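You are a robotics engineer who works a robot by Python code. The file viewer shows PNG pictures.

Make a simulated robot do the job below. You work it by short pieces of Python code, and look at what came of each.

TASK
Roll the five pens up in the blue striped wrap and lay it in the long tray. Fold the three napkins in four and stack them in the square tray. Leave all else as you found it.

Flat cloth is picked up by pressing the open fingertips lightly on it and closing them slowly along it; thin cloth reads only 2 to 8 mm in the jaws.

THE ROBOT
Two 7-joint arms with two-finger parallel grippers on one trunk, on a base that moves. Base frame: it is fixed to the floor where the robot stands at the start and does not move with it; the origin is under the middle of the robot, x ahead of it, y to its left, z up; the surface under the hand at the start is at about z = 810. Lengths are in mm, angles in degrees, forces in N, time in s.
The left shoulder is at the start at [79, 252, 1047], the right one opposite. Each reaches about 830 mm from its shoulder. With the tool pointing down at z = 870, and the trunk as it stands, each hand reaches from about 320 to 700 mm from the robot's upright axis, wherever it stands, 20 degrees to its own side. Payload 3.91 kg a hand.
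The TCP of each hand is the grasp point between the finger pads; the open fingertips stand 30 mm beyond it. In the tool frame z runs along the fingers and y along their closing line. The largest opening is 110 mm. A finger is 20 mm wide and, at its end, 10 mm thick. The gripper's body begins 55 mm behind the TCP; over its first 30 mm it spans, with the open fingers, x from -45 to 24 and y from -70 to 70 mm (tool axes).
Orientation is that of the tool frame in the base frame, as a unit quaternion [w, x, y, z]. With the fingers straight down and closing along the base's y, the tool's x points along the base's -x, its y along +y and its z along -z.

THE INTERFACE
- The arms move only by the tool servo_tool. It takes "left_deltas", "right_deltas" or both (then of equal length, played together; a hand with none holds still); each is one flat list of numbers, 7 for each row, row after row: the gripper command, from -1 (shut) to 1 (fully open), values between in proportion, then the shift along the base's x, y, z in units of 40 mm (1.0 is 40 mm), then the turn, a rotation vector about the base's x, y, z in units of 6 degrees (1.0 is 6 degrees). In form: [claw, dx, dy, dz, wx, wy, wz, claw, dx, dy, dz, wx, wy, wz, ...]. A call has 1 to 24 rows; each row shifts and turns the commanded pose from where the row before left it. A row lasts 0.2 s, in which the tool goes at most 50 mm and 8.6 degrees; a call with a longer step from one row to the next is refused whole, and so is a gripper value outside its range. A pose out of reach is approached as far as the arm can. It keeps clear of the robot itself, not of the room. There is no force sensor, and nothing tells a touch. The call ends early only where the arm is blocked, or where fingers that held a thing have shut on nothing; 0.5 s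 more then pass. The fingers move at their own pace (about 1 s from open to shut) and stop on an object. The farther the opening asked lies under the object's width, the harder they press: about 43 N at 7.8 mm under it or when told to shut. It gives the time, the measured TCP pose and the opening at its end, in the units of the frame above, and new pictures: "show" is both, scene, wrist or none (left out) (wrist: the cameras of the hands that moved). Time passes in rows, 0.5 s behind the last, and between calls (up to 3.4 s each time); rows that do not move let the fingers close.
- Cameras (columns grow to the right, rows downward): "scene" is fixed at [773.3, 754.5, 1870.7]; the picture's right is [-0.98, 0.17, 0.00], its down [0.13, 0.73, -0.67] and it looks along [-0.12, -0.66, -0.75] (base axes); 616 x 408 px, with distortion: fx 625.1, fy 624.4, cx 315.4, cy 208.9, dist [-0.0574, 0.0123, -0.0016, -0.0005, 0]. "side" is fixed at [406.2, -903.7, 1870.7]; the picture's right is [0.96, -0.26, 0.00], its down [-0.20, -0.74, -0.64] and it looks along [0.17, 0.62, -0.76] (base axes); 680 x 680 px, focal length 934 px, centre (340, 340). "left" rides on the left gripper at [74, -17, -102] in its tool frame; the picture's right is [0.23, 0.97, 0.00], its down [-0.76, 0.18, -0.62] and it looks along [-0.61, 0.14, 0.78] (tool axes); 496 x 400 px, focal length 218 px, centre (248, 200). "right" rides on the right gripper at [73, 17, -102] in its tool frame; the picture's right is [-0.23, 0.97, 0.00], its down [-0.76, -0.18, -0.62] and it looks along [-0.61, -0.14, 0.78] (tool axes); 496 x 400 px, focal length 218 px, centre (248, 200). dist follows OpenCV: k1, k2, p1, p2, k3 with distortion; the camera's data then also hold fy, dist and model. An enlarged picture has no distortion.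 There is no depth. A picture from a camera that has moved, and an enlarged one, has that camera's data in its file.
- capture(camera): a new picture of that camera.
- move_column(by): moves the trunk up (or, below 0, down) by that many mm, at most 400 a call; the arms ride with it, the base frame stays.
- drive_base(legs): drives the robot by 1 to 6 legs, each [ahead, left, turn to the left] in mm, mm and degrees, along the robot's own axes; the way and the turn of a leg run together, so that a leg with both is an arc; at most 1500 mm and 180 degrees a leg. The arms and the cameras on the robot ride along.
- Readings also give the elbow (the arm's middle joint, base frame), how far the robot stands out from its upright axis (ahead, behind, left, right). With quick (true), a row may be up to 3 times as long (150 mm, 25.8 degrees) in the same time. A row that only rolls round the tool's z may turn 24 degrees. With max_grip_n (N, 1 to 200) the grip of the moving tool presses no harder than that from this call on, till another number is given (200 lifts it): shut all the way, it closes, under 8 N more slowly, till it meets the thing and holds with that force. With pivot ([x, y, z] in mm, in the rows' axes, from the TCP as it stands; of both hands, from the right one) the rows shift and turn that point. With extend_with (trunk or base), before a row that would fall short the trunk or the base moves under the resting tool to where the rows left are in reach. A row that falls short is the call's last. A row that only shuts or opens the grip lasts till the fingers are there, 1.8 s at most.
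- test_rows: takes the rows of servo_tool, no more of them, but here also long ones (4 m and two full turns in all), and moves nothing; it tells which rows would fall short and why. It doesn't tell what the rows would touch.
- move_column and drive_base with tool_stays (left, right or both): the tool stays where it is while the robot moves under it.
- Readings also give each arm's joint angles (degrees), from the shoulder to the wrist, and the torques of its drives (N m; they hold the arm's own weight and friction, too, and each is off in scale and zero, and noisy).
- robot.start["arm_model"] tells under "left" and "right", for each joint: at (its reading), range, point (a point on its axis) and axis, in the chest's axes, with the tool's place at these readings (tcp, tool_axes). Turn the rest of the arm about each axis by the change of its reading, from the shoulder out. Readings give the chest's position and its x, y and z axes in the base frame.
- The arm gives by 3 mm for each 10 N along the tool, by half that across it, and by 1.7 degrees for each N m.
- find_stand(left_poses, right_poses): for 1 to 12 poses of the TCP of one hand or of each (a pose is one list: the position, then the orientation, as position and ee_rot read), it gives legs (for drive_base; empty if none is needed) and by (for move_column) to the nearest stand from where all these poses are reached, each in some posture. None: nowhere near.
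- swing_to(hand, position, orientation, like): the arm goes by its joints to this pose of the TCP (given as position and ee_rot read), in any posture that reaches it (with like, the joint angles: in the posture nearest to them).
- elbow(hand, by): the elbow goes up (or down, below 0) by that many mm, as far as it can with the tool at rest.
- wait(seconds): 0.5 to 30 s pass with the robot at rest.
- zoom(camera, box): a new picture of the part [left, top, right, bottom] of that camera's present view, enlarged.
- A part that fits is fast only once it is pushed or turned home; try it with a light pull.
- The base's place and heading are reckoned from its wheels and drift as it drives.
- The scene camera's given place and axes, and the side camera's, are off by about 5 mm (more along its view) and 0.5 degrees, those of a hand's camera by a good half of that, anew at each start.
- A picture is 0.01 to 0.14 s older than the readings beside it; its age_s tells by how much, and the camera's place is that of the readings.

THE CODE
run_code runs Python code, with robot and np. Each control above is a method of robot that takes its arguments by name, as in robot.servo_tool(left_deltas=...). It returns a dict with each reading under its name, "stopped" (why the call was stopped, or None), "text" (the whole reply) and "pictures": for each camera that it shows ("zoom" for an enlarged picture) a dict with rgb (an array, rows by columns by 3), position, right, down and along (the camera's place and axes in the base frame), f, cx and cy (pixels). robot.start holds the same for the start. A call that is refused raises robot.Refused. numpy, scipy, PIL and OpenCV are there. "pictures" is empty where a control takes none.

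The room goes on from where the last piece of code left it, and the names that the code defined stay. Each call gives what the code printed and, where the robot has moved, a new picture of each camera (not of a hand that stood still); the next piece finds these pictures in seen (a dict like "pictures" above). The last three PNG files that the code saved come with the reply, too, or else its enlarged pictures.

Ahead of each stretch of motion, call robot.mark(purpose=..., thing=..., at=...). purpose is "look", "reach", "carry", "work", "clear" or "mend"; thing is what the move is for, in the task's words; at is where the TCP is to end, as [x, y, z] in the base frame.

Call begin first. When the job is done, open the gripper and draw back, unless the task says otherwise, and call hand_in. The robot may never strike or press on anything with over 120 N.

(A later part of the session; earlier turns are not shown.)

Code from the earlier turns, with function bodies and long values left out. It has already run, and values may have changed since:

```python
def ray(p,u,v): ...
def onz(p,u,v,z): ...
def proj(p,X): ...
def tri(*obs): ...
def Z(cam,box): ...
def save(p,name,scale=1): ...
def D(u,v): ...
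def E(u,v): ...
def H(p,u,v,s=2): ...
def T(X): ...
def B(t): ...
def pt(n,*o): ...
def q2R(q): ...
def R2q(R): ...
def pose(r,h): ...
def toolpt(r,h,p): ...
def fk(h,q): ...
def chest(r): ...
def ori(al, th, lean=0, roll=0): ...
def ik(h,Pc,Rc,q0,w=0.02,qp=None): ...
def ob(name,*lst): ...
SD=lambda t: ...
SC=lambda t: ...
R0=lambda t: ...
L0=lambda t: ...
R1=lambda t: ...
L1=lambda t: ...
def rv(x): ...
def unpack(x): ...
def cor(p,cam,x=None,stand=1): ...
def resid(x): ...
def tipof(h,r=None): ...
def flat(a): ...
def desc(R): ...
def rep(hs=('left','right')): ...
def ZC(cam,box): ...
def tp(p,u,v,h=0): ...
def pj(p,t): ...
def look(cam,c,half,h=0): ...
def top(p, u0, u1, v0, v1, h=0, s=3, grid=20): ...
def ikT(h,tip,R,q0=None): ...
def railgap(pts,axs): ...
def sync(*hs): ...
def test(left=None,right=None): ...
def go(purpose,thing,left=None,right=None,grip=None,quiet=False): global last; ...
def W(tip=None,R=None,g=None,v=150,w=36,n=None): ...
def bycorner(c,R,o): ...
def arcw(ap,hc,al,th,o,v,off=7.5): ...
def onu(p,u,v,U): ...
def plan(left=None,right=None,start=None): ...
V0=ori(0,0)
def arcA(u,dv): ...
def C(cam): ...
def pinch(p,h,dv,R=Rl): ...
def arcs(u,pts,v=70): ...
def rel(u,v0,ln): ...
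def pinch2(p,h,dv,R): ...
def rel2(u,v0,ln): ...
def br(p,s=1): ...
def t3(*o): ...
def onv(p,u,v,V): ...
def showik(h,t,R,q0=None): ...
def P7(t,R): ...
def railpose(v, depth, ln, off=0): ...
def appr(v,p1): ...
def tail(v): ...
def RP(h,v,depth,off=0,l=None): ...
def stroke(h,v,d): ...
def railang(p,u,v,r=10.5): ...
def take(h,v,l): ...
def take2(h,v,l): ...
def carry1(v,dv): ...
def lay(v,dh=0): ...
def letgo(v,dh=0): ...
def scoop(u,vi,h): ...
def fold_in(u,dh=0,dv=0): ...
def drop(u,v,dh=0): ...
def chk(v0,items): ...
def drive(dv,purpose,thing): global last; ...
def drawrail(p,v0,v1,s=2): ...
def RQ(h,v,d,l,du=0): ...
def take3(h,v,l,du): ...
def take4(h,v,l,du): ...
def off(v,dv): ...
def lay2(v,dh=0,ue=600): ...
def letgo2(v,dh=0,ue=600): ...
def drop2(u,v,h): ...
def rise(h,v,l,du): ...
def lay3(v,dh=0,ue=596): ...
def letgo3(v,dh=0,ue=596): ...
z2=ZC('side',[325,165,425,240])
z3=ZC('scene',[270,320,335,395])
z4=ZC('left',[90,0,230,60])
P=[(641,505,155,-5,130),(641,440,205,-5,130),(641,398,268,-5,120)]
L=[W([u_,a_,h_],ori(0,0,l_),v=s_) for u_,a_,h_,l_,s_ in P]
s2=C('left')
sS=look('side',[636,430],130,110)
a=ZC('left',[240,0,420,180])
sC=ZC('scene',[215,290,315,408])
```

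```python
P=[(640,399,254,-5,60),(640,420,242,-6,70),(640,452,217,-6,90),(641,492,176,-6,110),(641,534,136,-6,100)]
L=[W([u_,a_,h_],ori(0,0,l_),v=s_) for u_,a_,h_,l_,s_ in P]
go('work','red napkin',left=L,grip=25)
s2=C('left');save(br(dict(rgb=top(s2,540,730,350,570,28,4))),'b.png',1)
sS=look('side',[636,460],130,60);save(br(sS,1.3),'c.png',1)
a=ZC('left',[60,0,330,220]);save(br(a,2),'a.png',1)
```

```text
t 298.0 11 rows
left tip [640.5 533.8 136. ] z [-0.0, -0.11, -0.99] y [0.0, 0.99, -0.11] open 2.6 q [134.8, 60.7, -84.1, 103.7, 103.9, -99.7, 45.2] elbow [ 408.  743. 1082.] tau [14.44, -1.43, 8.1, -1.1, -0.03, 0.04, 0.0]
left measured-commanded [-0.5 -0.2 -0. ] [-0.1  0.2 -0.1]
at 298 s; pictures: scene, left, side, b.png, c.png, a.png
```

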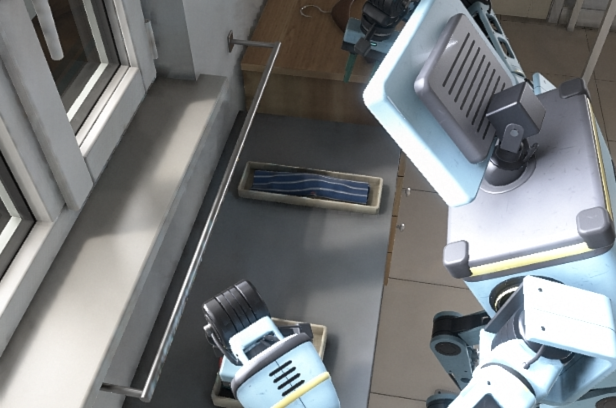

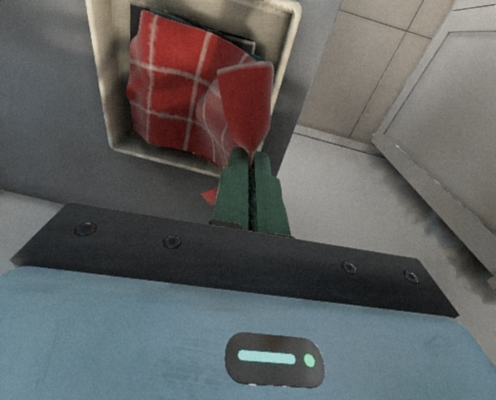

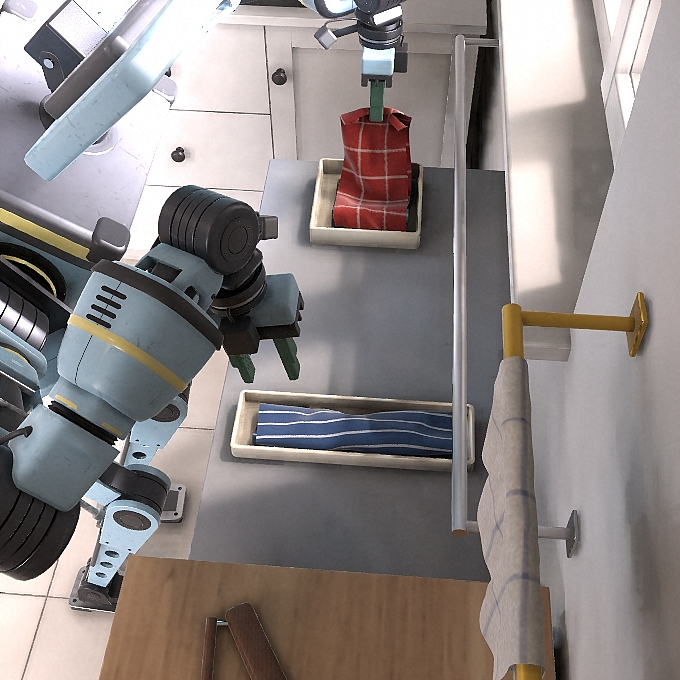

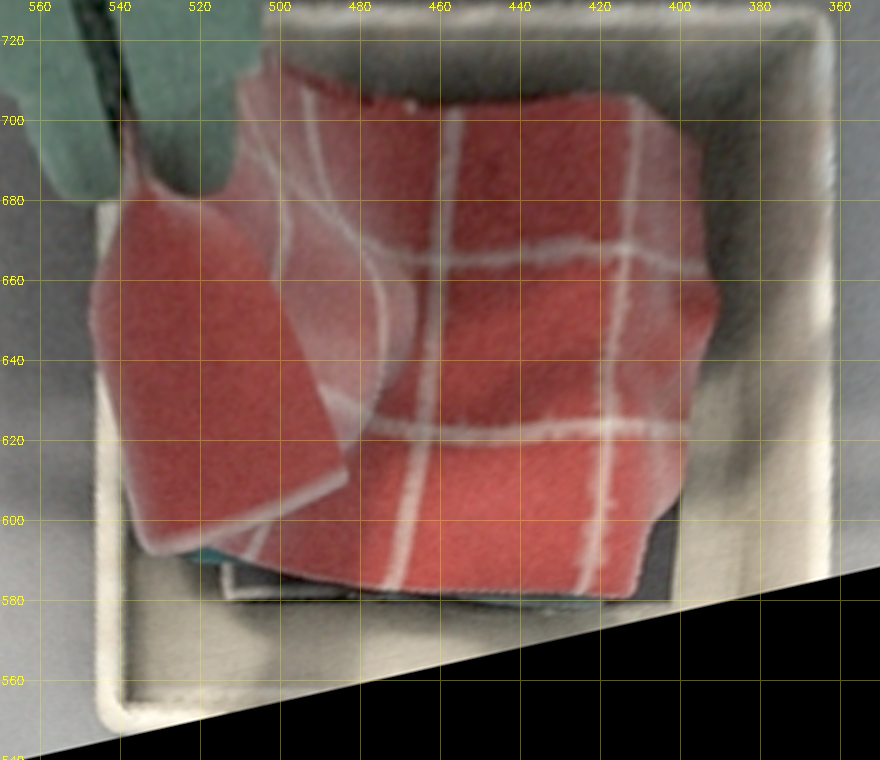

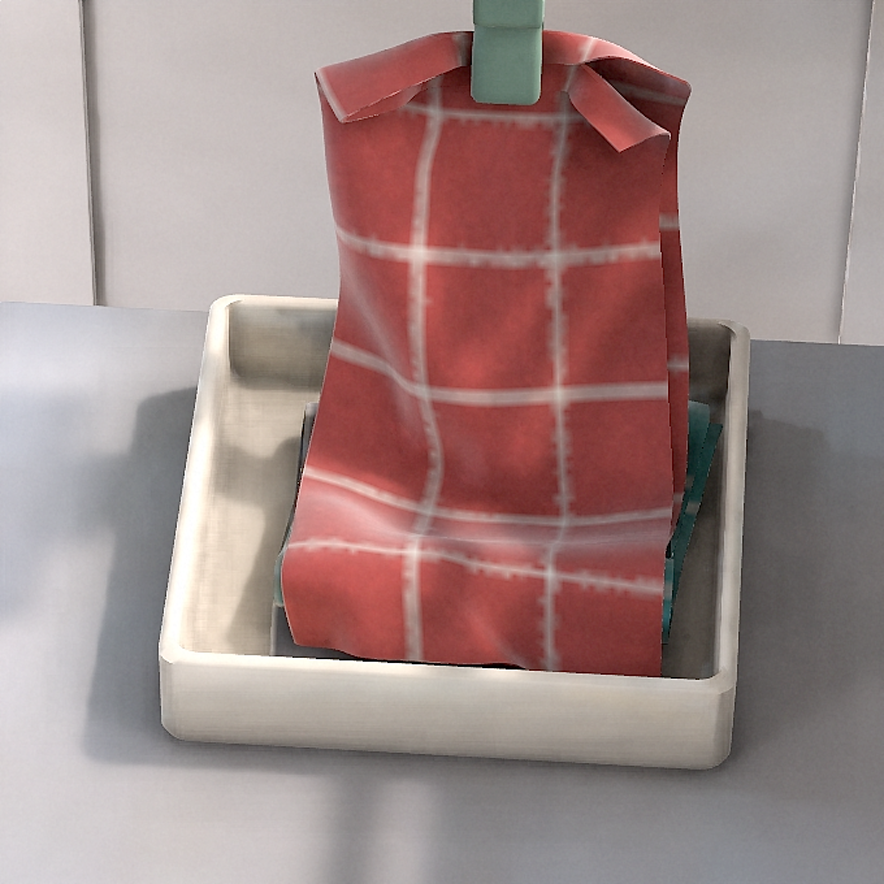

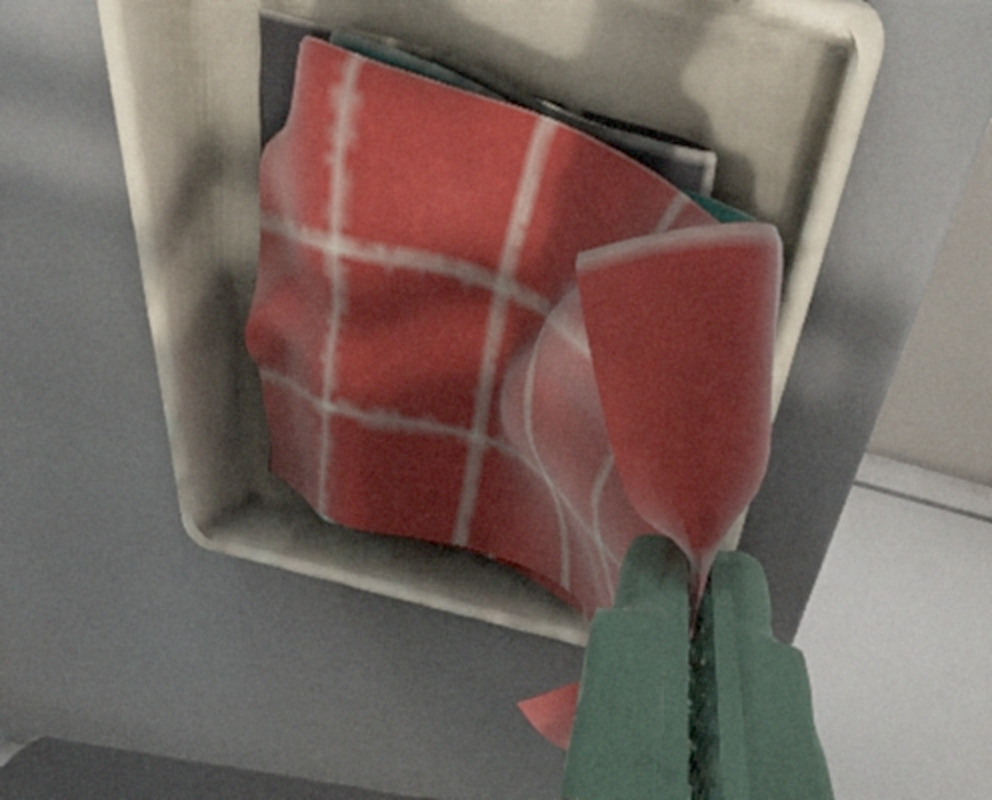

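```python
P=[(641,505,116,-11,110),(641,468,92,-17,110),(641,436,70,-22,90),(641,418,57,-24,50)]
L=[W([u_,a_,h_],ori(0,0,l_),v=s_) for u_,a_,h_,l_,s_ in P]
go('work','red napkin',left=L,grip=25)
s2=C('left');save(br(dict(rgb=top(s2,540,730,350,570,38,4))),'b.png',1)
sS=look('side',[636,460],130,60);save(br(sS,1.3),'c.png',1)
a=ZC('left',[130,0,430,240]);save(br(a,2),'a.png',1)
```

```text
t 300.1 8 rows
left tip [640.4 417.8  57.1] z [0.0, -0.41, -0.91] y [0.0, 0.91, -0.41] open 2.6 q [121.9, 57.2, -84.6, 109.7, 105.4, -75.1, 50.9] elbow [ 429.  732. 1041.] tau [14.65, -0.34, 8.58, -0.29, 0.23, 0.28, -0.1]
left measured-commanded [-0.6 -0.2  0.1] [-0.  -0.3 -0.1]
at 300 s; pictures: scene, left, side, b.png, c.png, a.png
```

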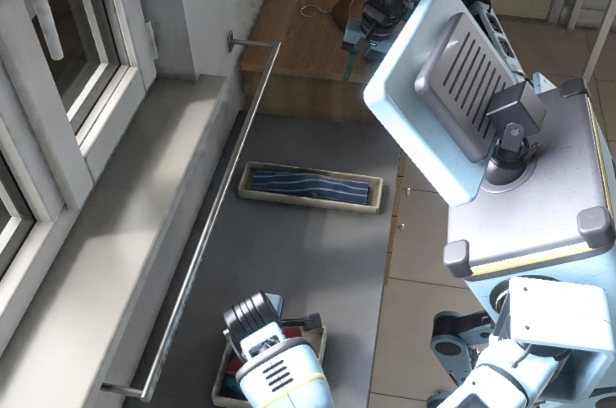

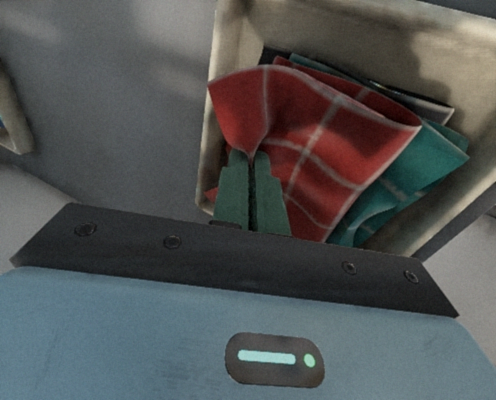

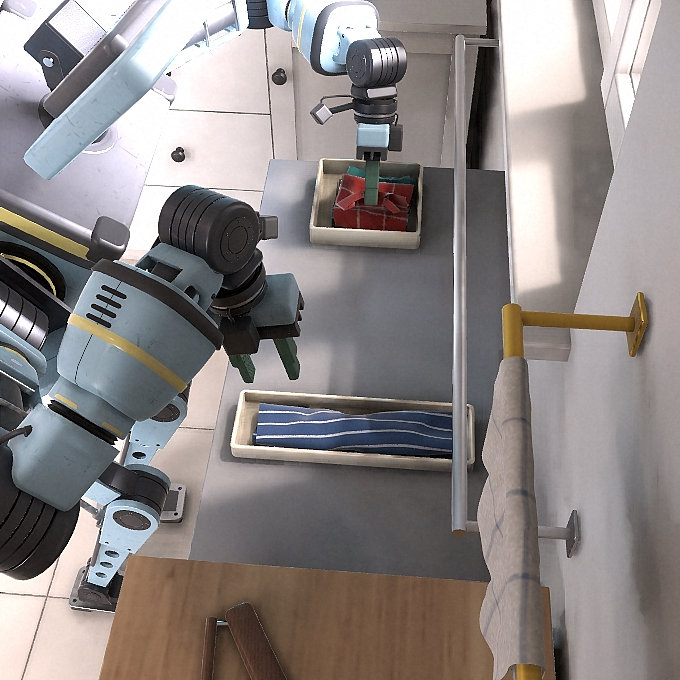

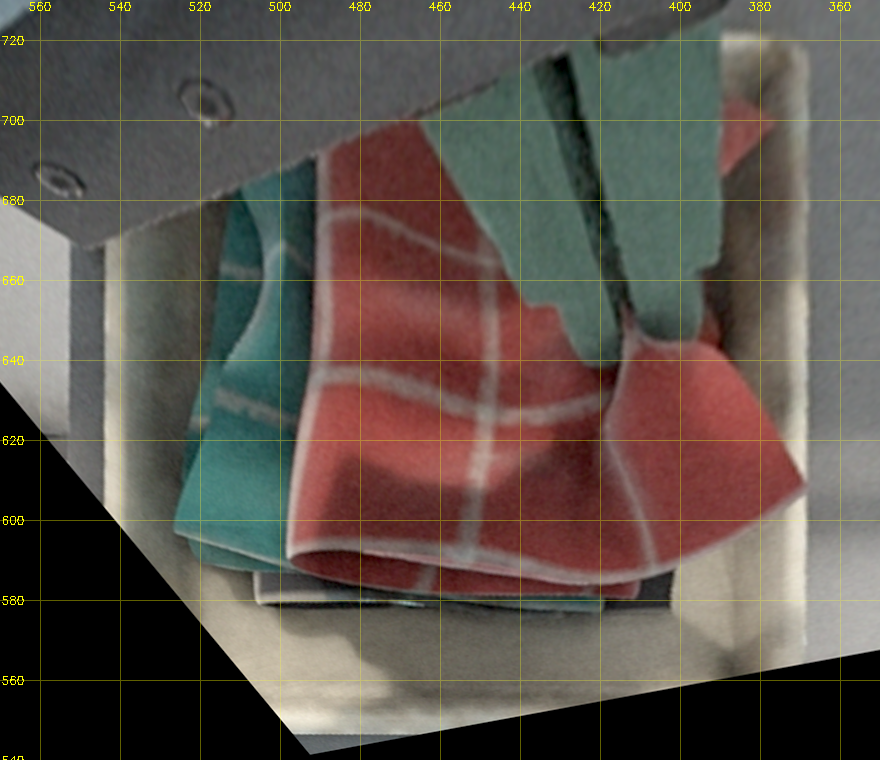

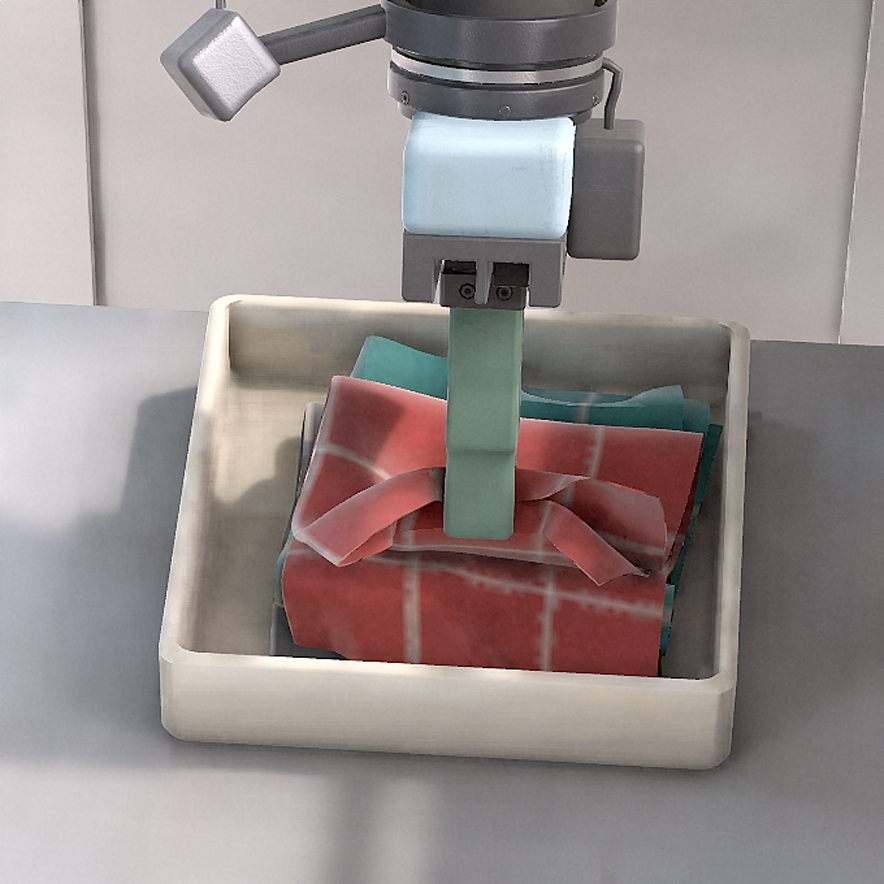

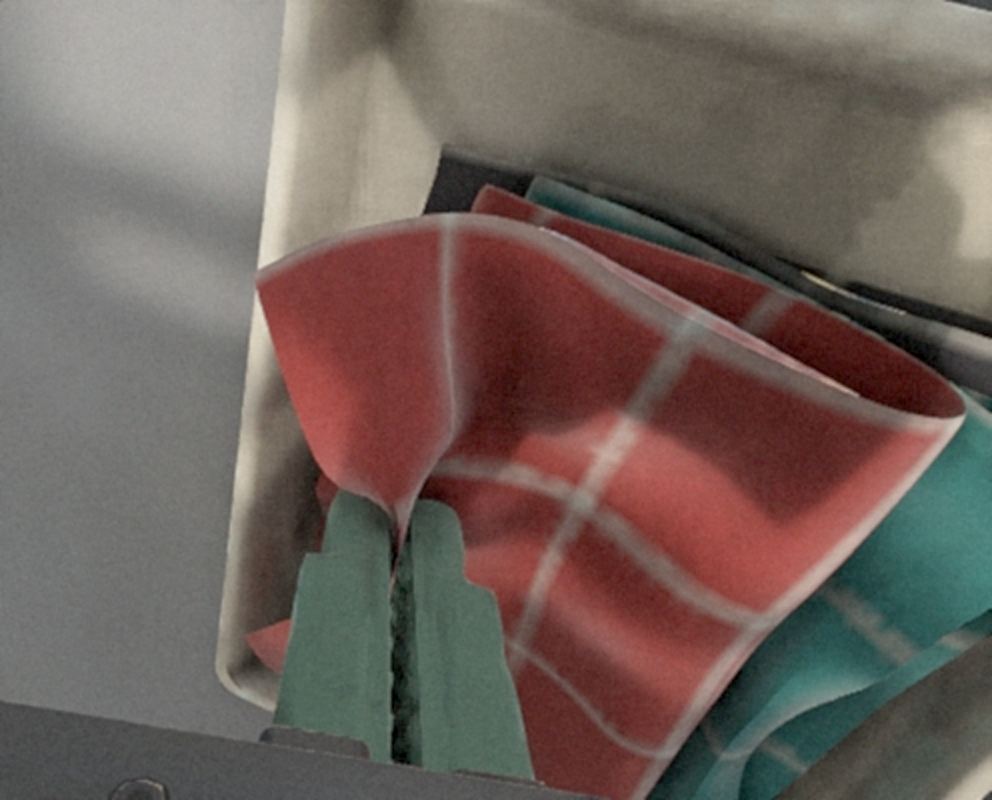

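```python
P=[(641,448,115,-14,140),(641,468,190,-8,140),(641,470,230,-6,70)]
L=[W([u_,a_,h_],ori(0,0,l_),v=s_) for u_,a_,h_,l_,s_ in P]
go('mend','red napkin',left=L,grip=25)
s2=C('left');save(br(dict(rgb=top(s2,540,730,350,570,30,4))),'b.png',1)
sS=look('side',[636,440],120,60);save(br(sS,1.3),'c.png',1)
a=ZC('left',[140,0,380,200]);save(br(a,2),'a.png',1)
```

```text
t 302.1 8 rows
left tip [640.2 470.4 230.2] z [-0.0, -0.11, -0.99] y [-0.0, 0.99, -0.11] open 2.6 q [144.8, 49.2, -82.2, 97.2, 112.0, -106.6, 53.6] elbow [ 445.  701. 1134.] tau [14.19, -1.98, 7.71, -1.77, -0.01, 0.16, -0.03]
left measured-commanded [-0.8  0.4  0.2] [-0.3  0.1  0. ]
at 302 s; pictures: scene, left, side, b.png, c.png, a.png
```

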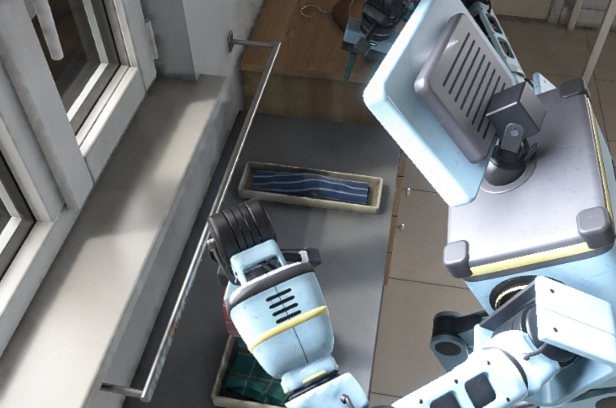

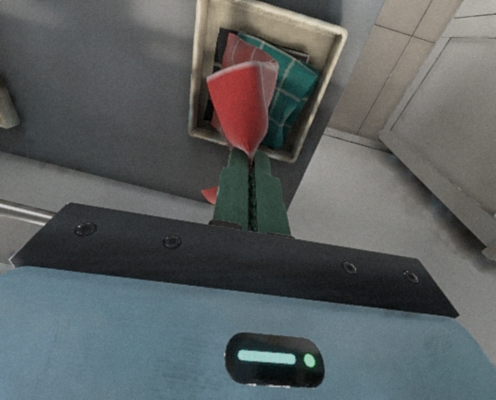

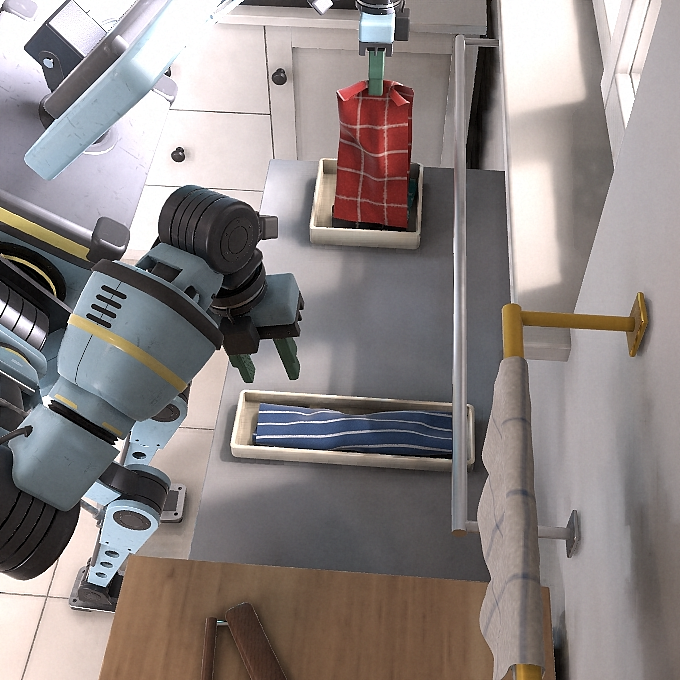

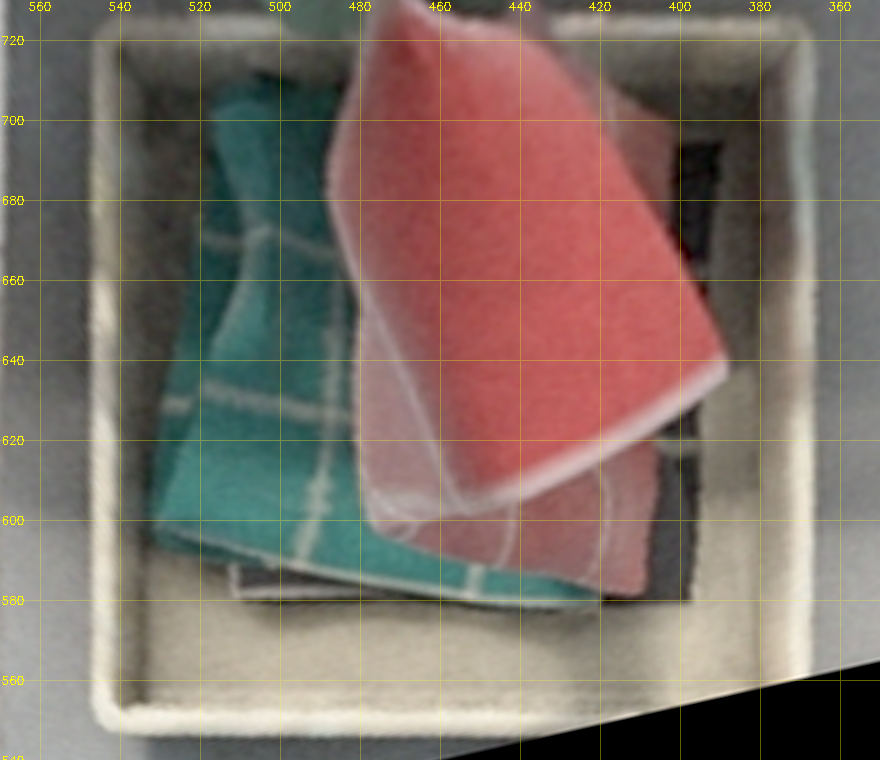

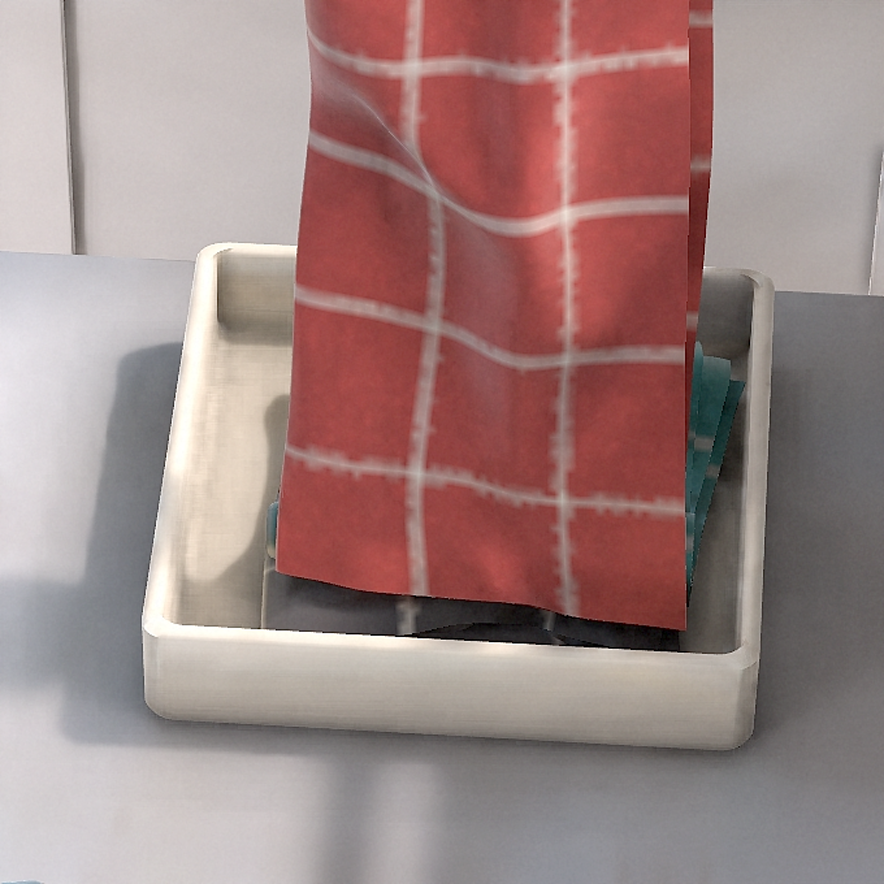

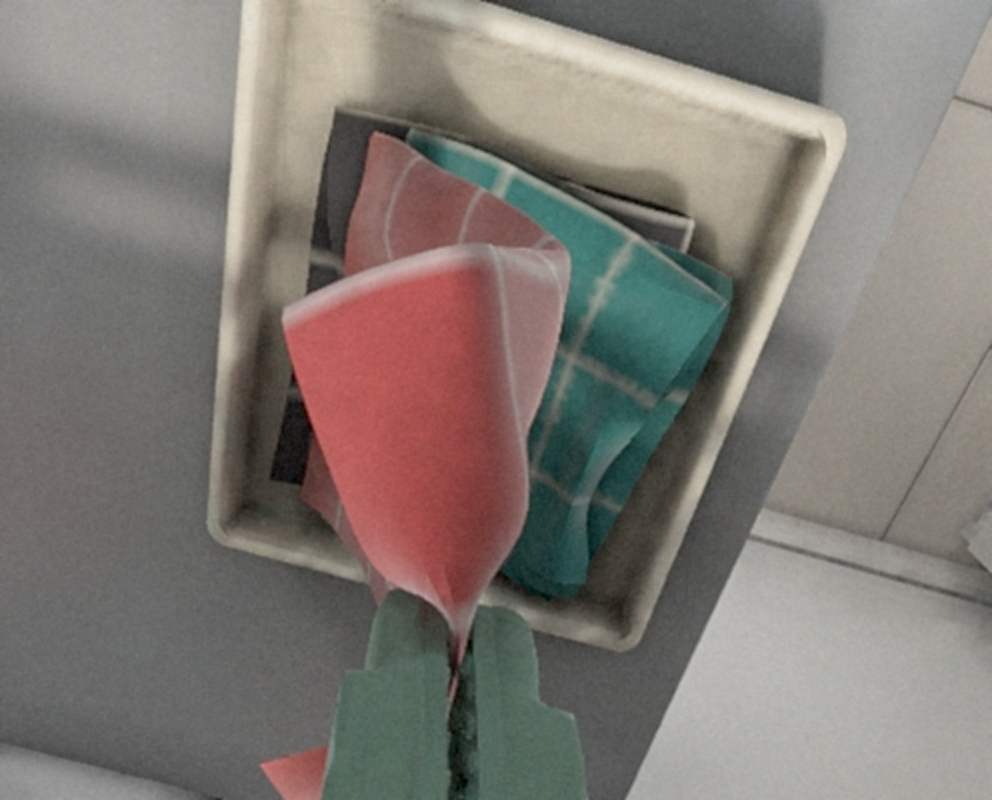

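```python
for k,(p_,q_) in {'end near':((277,572),(375,132)),'end far':((686,630),(303,497)),'l1 near edge':((287,452),(420,158)),'green crest':((270,505),(430,133))}.items():
    print(k,t3((sS,p_[0]/1.3,p_[1]/1.3),(a,q_[0]/2,q_[1]/2)))
```

```text
end near (array([582.8, 410.4,  27.4]), [0.5, 0.5])
end far (array([702.8, 401.8,  20.7]), [0.4, 0.4])
l1 near edge (array([584.5, 429.2,  57.1]), [0.3, 0.3])
green crest (array([579.1, 428.3,  37.1]), [0.7, 0.7])
at 302 s; pictures: none, as the robot has not moved
```

```python
P=[(641,484,196,-6,90),(641,514,162,-6,110),(641,546,132,-6,110),(640,522,112,-11,110),(639,488,90,-17,110),(638,458,68,-22,90),(638,443,56,-24,50)]
L=[W([u_,a_,h_],ori(0,0,l_),v=s_) for u_,a_,h_,l_,s_ in P]
go('work','red napkin',left=L,grip=25)
s2=C('left');save(br(dict(rgb=top(s2,540,730,350,570,38,4))),'b.png',1)
sS=look('side',[636,460],120,40);save(br(sS,1.3),'c.png',1)
a=ZC('left',[130,0,430,240]);save(br(a,2),'a.png',1)
```

```text
t 305.4 14 rows
left tip [637.8 443.2  55.2] z [-0.0, -0.41, -0.91] y [0.0, 0.91, -0.41] open 2.6 q [123.6, 60.5, -86.9, 109.2, 107.4, -75.3, 47.0] elbow [ 413.  743. 1046.] tau [13.49, 0.73, 8.62, -0.28, 0.14, 0.35, -0.07]
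left measured-commanded [-0.2  0.2 -0.8] [ 0.   0.2 -0.2]
at 306 s; pictures: scene, left, side, b.png, c.png, a.png
```

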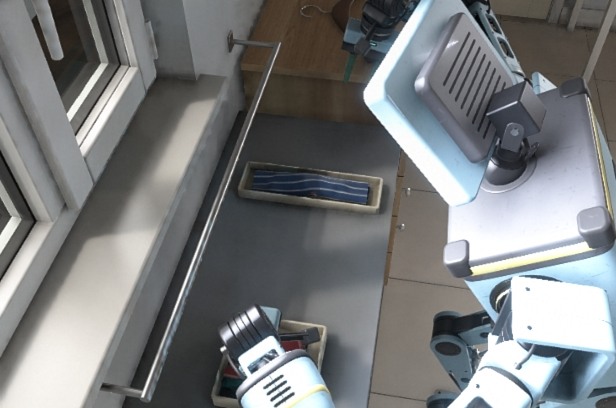

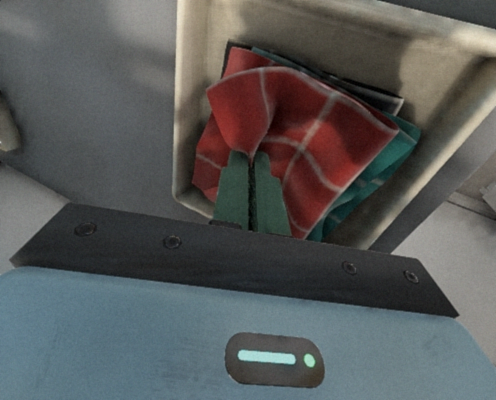

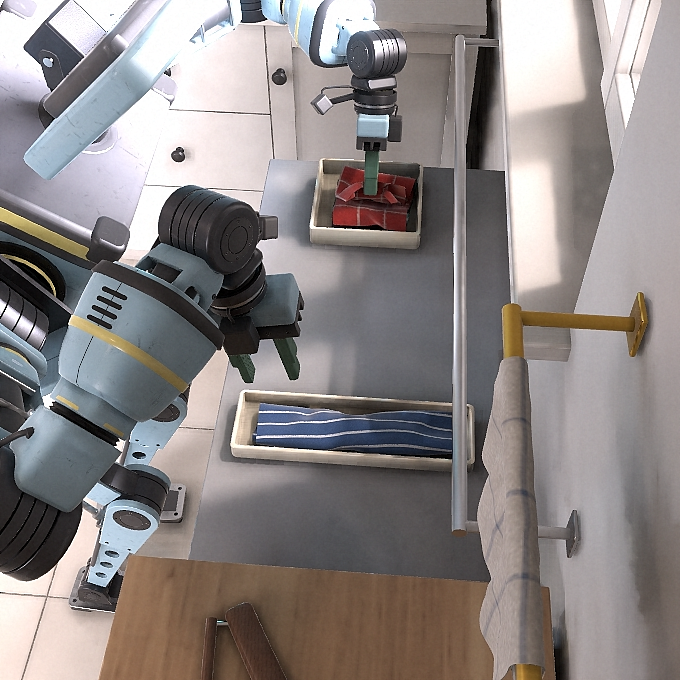

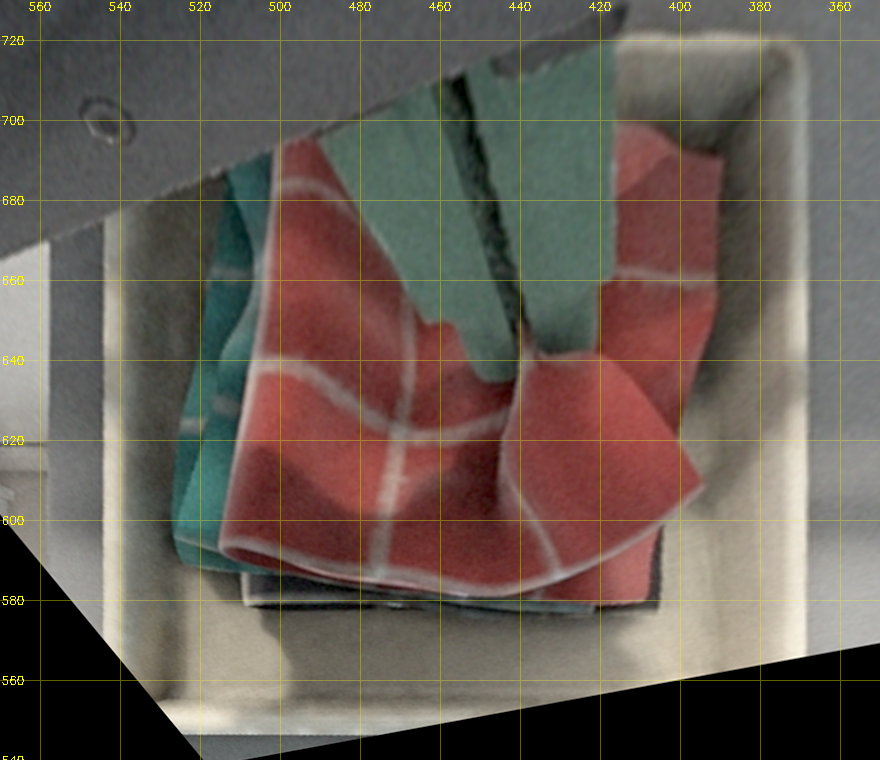

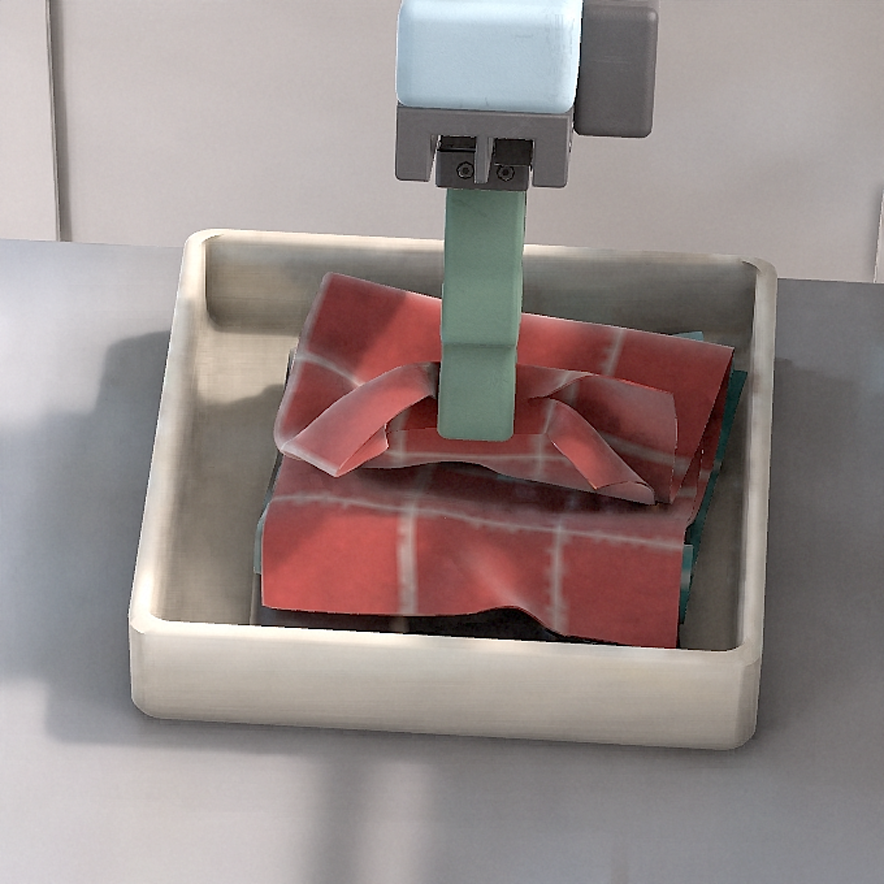

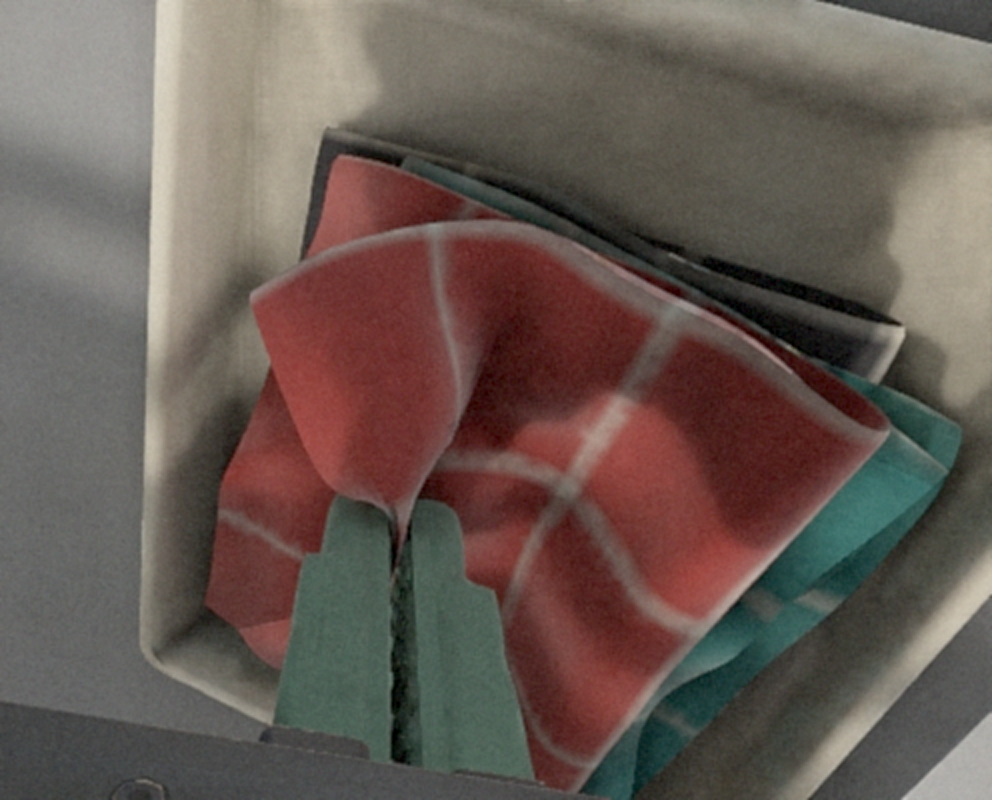

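```python
for k,(p_,q_) in {'low l1 near edge':((272,499),(468,210)),'low end near':((263,606),(338,155)),'low end far':((677,655),(206,606)),'up l2 near edge':((300,355),(680,315)),'up l1 near edge':((277,445),(435,225)),'up near corner':((338,476),(252,298)),'fold near':((330,273),(888,428))}.items():
    print(k,t3((sS,p_[0]/1.3,p_[1]/1.3),(a,q_[0]/2,q_[1]/2)))
for h in (34,38): print('low l1',[tp(sS,x/1.3,y/1.3,h) for x,y in [(408,508),(560,532),(682,549)]])
print('far fold',[tp(sS,733/1.3,347/1.3,h) for h in (35,42,50)])
```

```text
low l1 near edge (array([582.6, 433.9,  32. ]), [0.1, 0.1])
low end near (array([582.2, 400.9,  21. ]), [0.7, 0.7])
low end far (array([700.5, 383.6,  26.7]), [0.4, 0.4])
up l2 near edge (array([586.4, 477.3,  48.6]), [0.9, 0.9])
up l1 near edge (array([584.2, 435.2,  51.4]), [0.0, 0.0])
up near corner (array([602.7, 410. ,  63.1]), [0.8, 0.8])
fold near (array([592. , 512.6,  49.8]), [1.3, 1.3])
low l1 [array([622. , 430.8,  34. ]), array([665.8, 424. ,  34. ]), array([700.6, 419.6,  34. ])]
low l1 [array([622.2, 426.4,  38. ]), array([665.9, 419.6,  38. ]), array([700.5, 415.2,  38. ])]
far fold [array([712.4, 506.6,  35. ]), array([712.2, 498.4,  42. ]), array([712. , 488.9,  50. ])]
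at 306 s; pictures: none, as the robot has not moved
```

```python
Rr_=ori(-4,0,-25)
L=[W([637,432,53],Rr_,v=40),W([637,420,59],Rr_,28,n=3),W([637,409,56],Rr_,28,v=40),W([630,400,125],ori(0,0,-10),34,v=120)]
go('clear','red napkin',left=L,grip=25)
s2=C('left');save(br(dict(rgb=top(s2,540,730,350,570,36,4))),'b.png',1)
sS=look('side',[636,460],120,40);save(br(sS,1.3),'c.png',1)
a=ZC('left',[190,20,430,230]);save(br(a,2),'a.png',1)
```

```text
t 308.0 9 rows
left tip [629.2 400.3 124.9] z [-0.0, -0.18, -0.98] y [0.0, 0.98, -0.18] open 32.5 q [135.6, 47.7, -87.0, 109.2, 106.5, -89.5, 62.9] elbow [ 463.  695. 1096.] tau [14.51, -0.37, 7.92, -2.02, 0.03, 0.27, -0.08]
left measured-commanded [-0.8  0.3 -0.1] [-0.2  0.  -0. ]
at 308 s; pictures: scene, left, side, b.png, c.png, a.png
```

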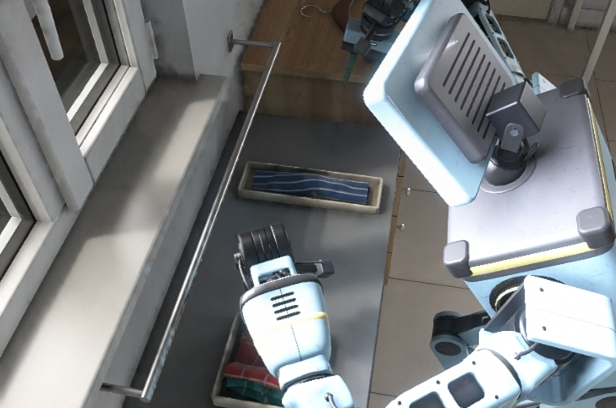

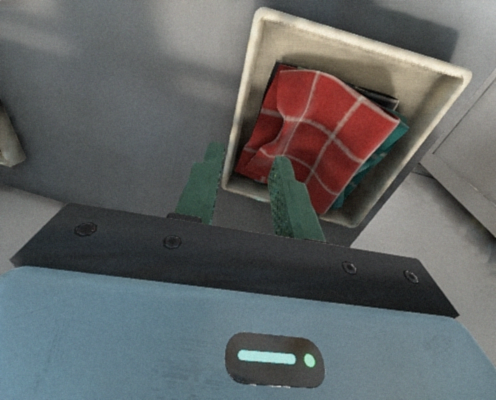

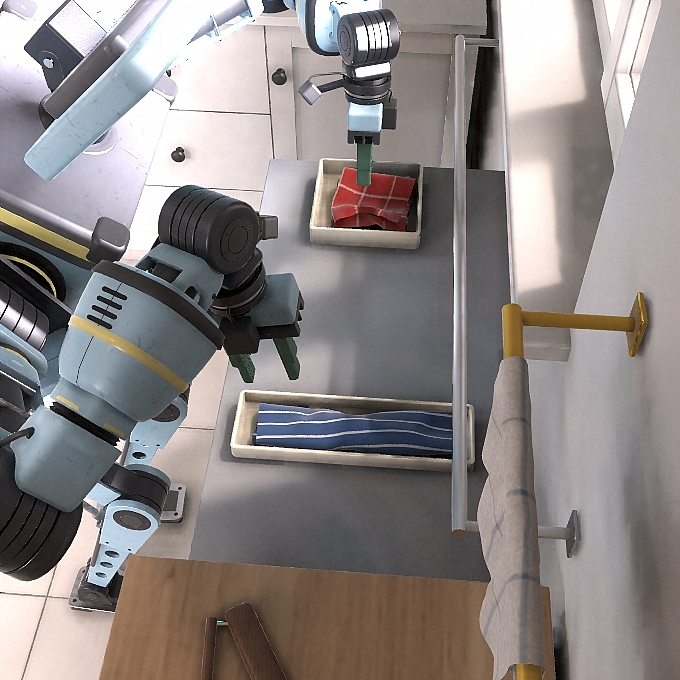

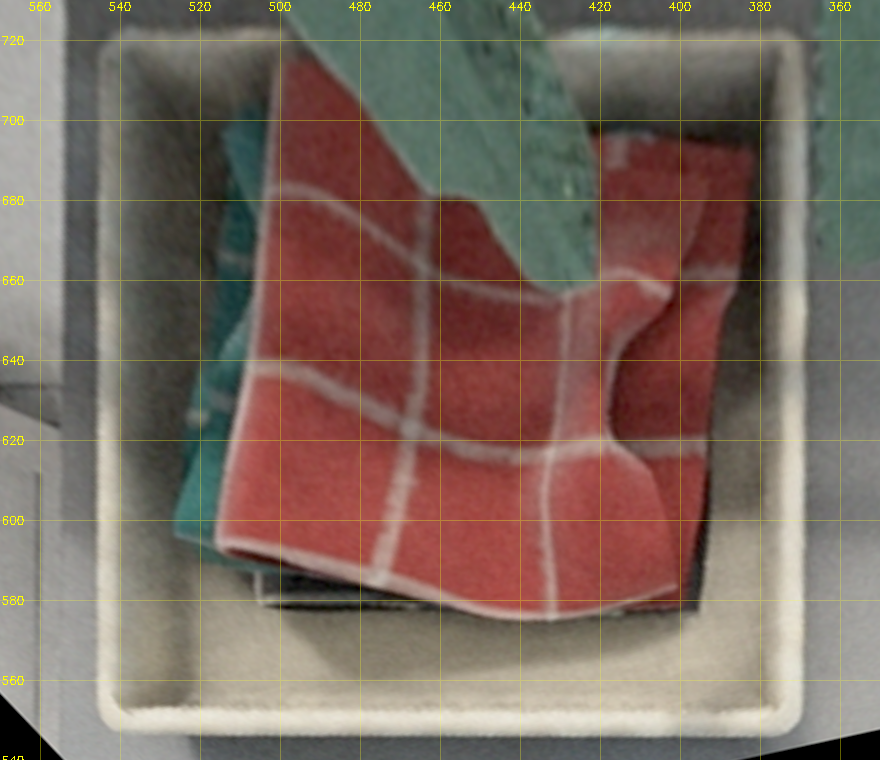

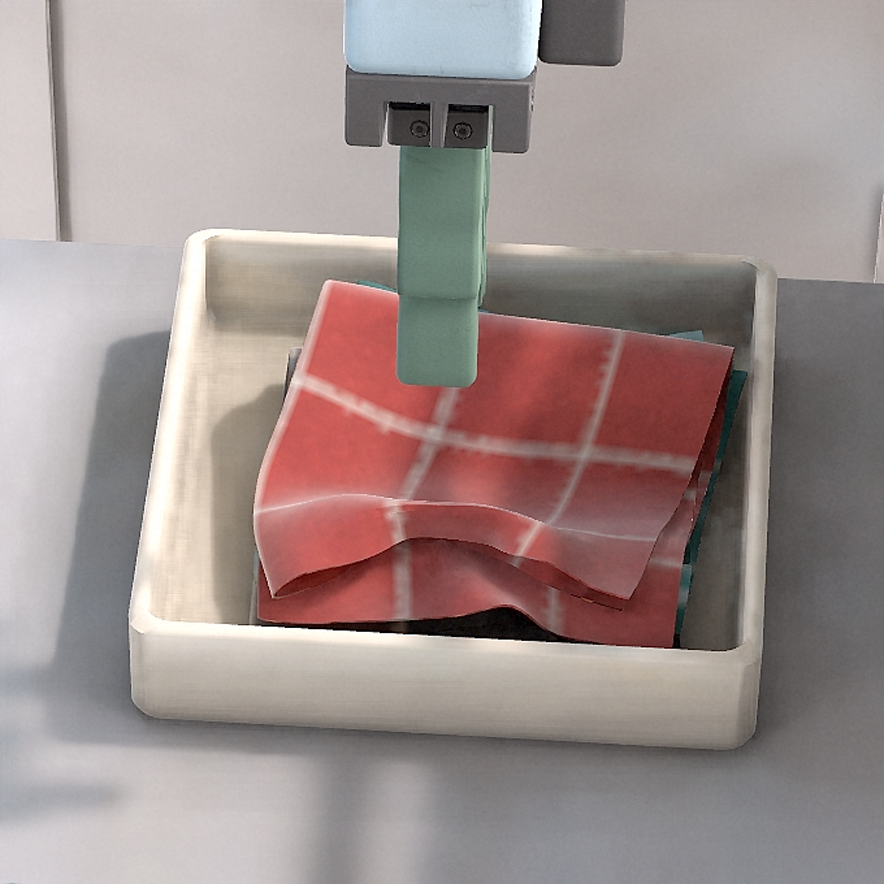

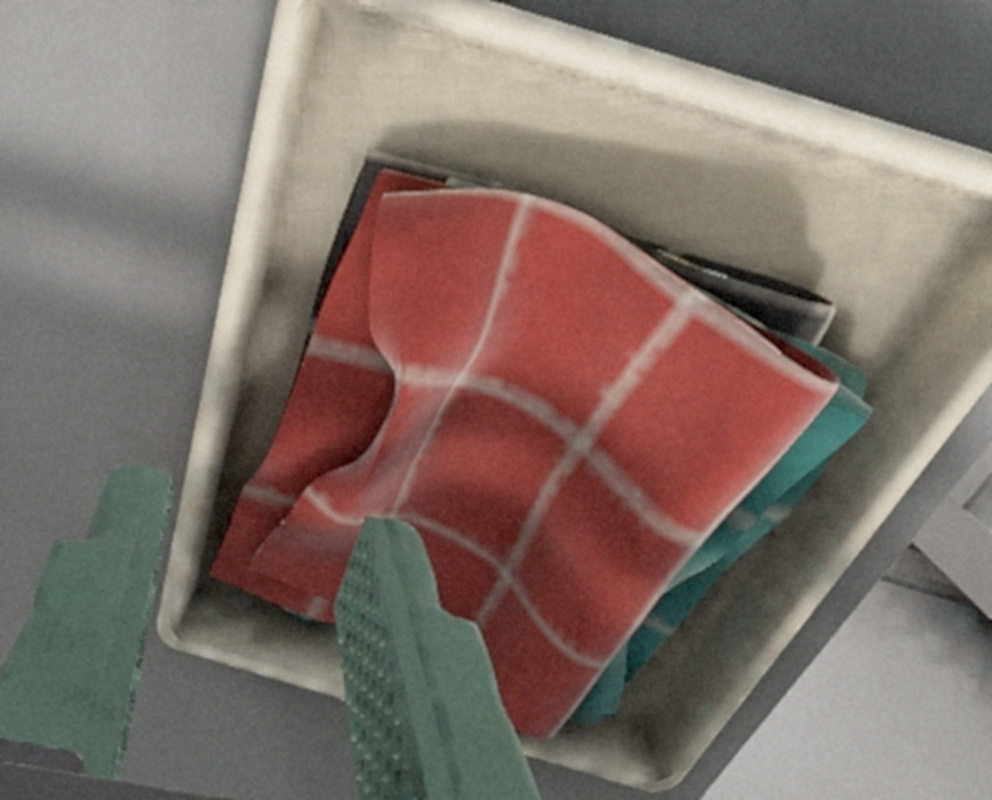

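```python
import inspect
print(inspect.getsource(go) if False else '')
try:
    print(test([W([560,330,240],V0,40)],None))
except Exception as e:
    print('ERR',repr(e))
rep()
```

```text
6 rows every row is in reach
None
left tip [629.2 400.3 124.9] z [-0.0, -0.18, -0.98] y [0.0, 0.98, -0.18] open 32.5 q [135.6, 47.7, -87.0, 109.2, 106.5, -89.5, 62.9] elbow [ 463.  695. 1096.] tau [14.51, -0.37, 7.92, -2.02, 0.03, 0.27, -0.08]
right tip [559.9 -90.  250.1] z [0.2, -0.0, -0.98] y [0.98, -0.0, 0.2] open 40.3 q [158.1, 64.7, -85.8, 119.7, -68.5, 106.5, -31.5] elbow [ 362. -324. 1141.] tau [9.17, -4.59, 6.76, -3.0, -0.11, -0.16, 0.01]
at 308 s; pictures: scene, side
```

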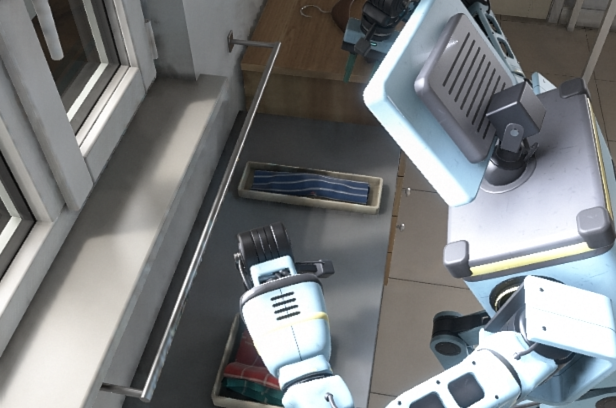

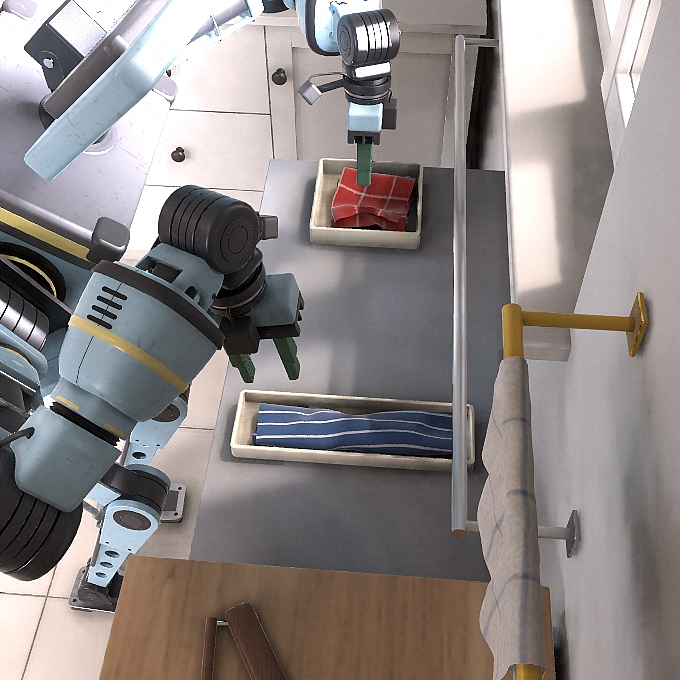

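```python
r=go('clear','red napkin',left=[W([560,330,240],V0,40)])
rep()
from PIL import Image
a=robot.zoom(camera='side',box=[290,130,450,270])['pictures']['zoom']['rgb']
b=robot.zoom(camera='side',box=[215,340,495,520])['pictures']['zoom']['rgb']
c=robot.zoom(camera='scene',box=[190,288,360,408])['pictures']['zoom']['rgb']
Image.fromarray(a).save('fin_a.png');Image.fromarray(b).save('fin_b.png');Image.fromarray(c).save('fin_c.png')
```

```text
t 309.8 6 rows
left tip [559.5 330.4 239.4] z [0.0, -0.0, -1.0] y [-0.0, 1.0, -0.0] open 38.3 q [150.8, 32.0, -82.1, 107.9, 119.5, -102.8, 81.1] elbow [ 486.  619. 1182.] tau [13.59, 0.2, 7.17, -3.64, -0.04, 0.12, -0.15]
left measured-commanded [-0.5  0.4 -0.6] [-0.2 -0.2  0.2]
left tip [559.5 330.4 239.4] z [0.0, -0.0, -1.0] y [-0.0, 1.0, -0.0] open 38.3 q [150.8, 32.0, -82.1, 107.9, 119.5, -102.8, 81.1] elbow [ 486.  619. 1182.] tau [13.59, 0.2, 7.17, -3.64, -0.04, 0.12, -0.15]
right tip [559.9 -89.9 249.9] z [0.2, -0.0, -0.98] y [0.98, -0.0, 0.2] open 40.3 q [158.2, 64.6, -85.7, 119.6, -68.5, 106.5, -31.5] elbow [ 363. -324. 1140.] tau [9.36, -4.69, 7.02, -3.08, -0.13, -0.13, 0.03]
at 310 s; pictures: scene, left, side, fin_a.png, fin_b.png, fin_c.png
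```

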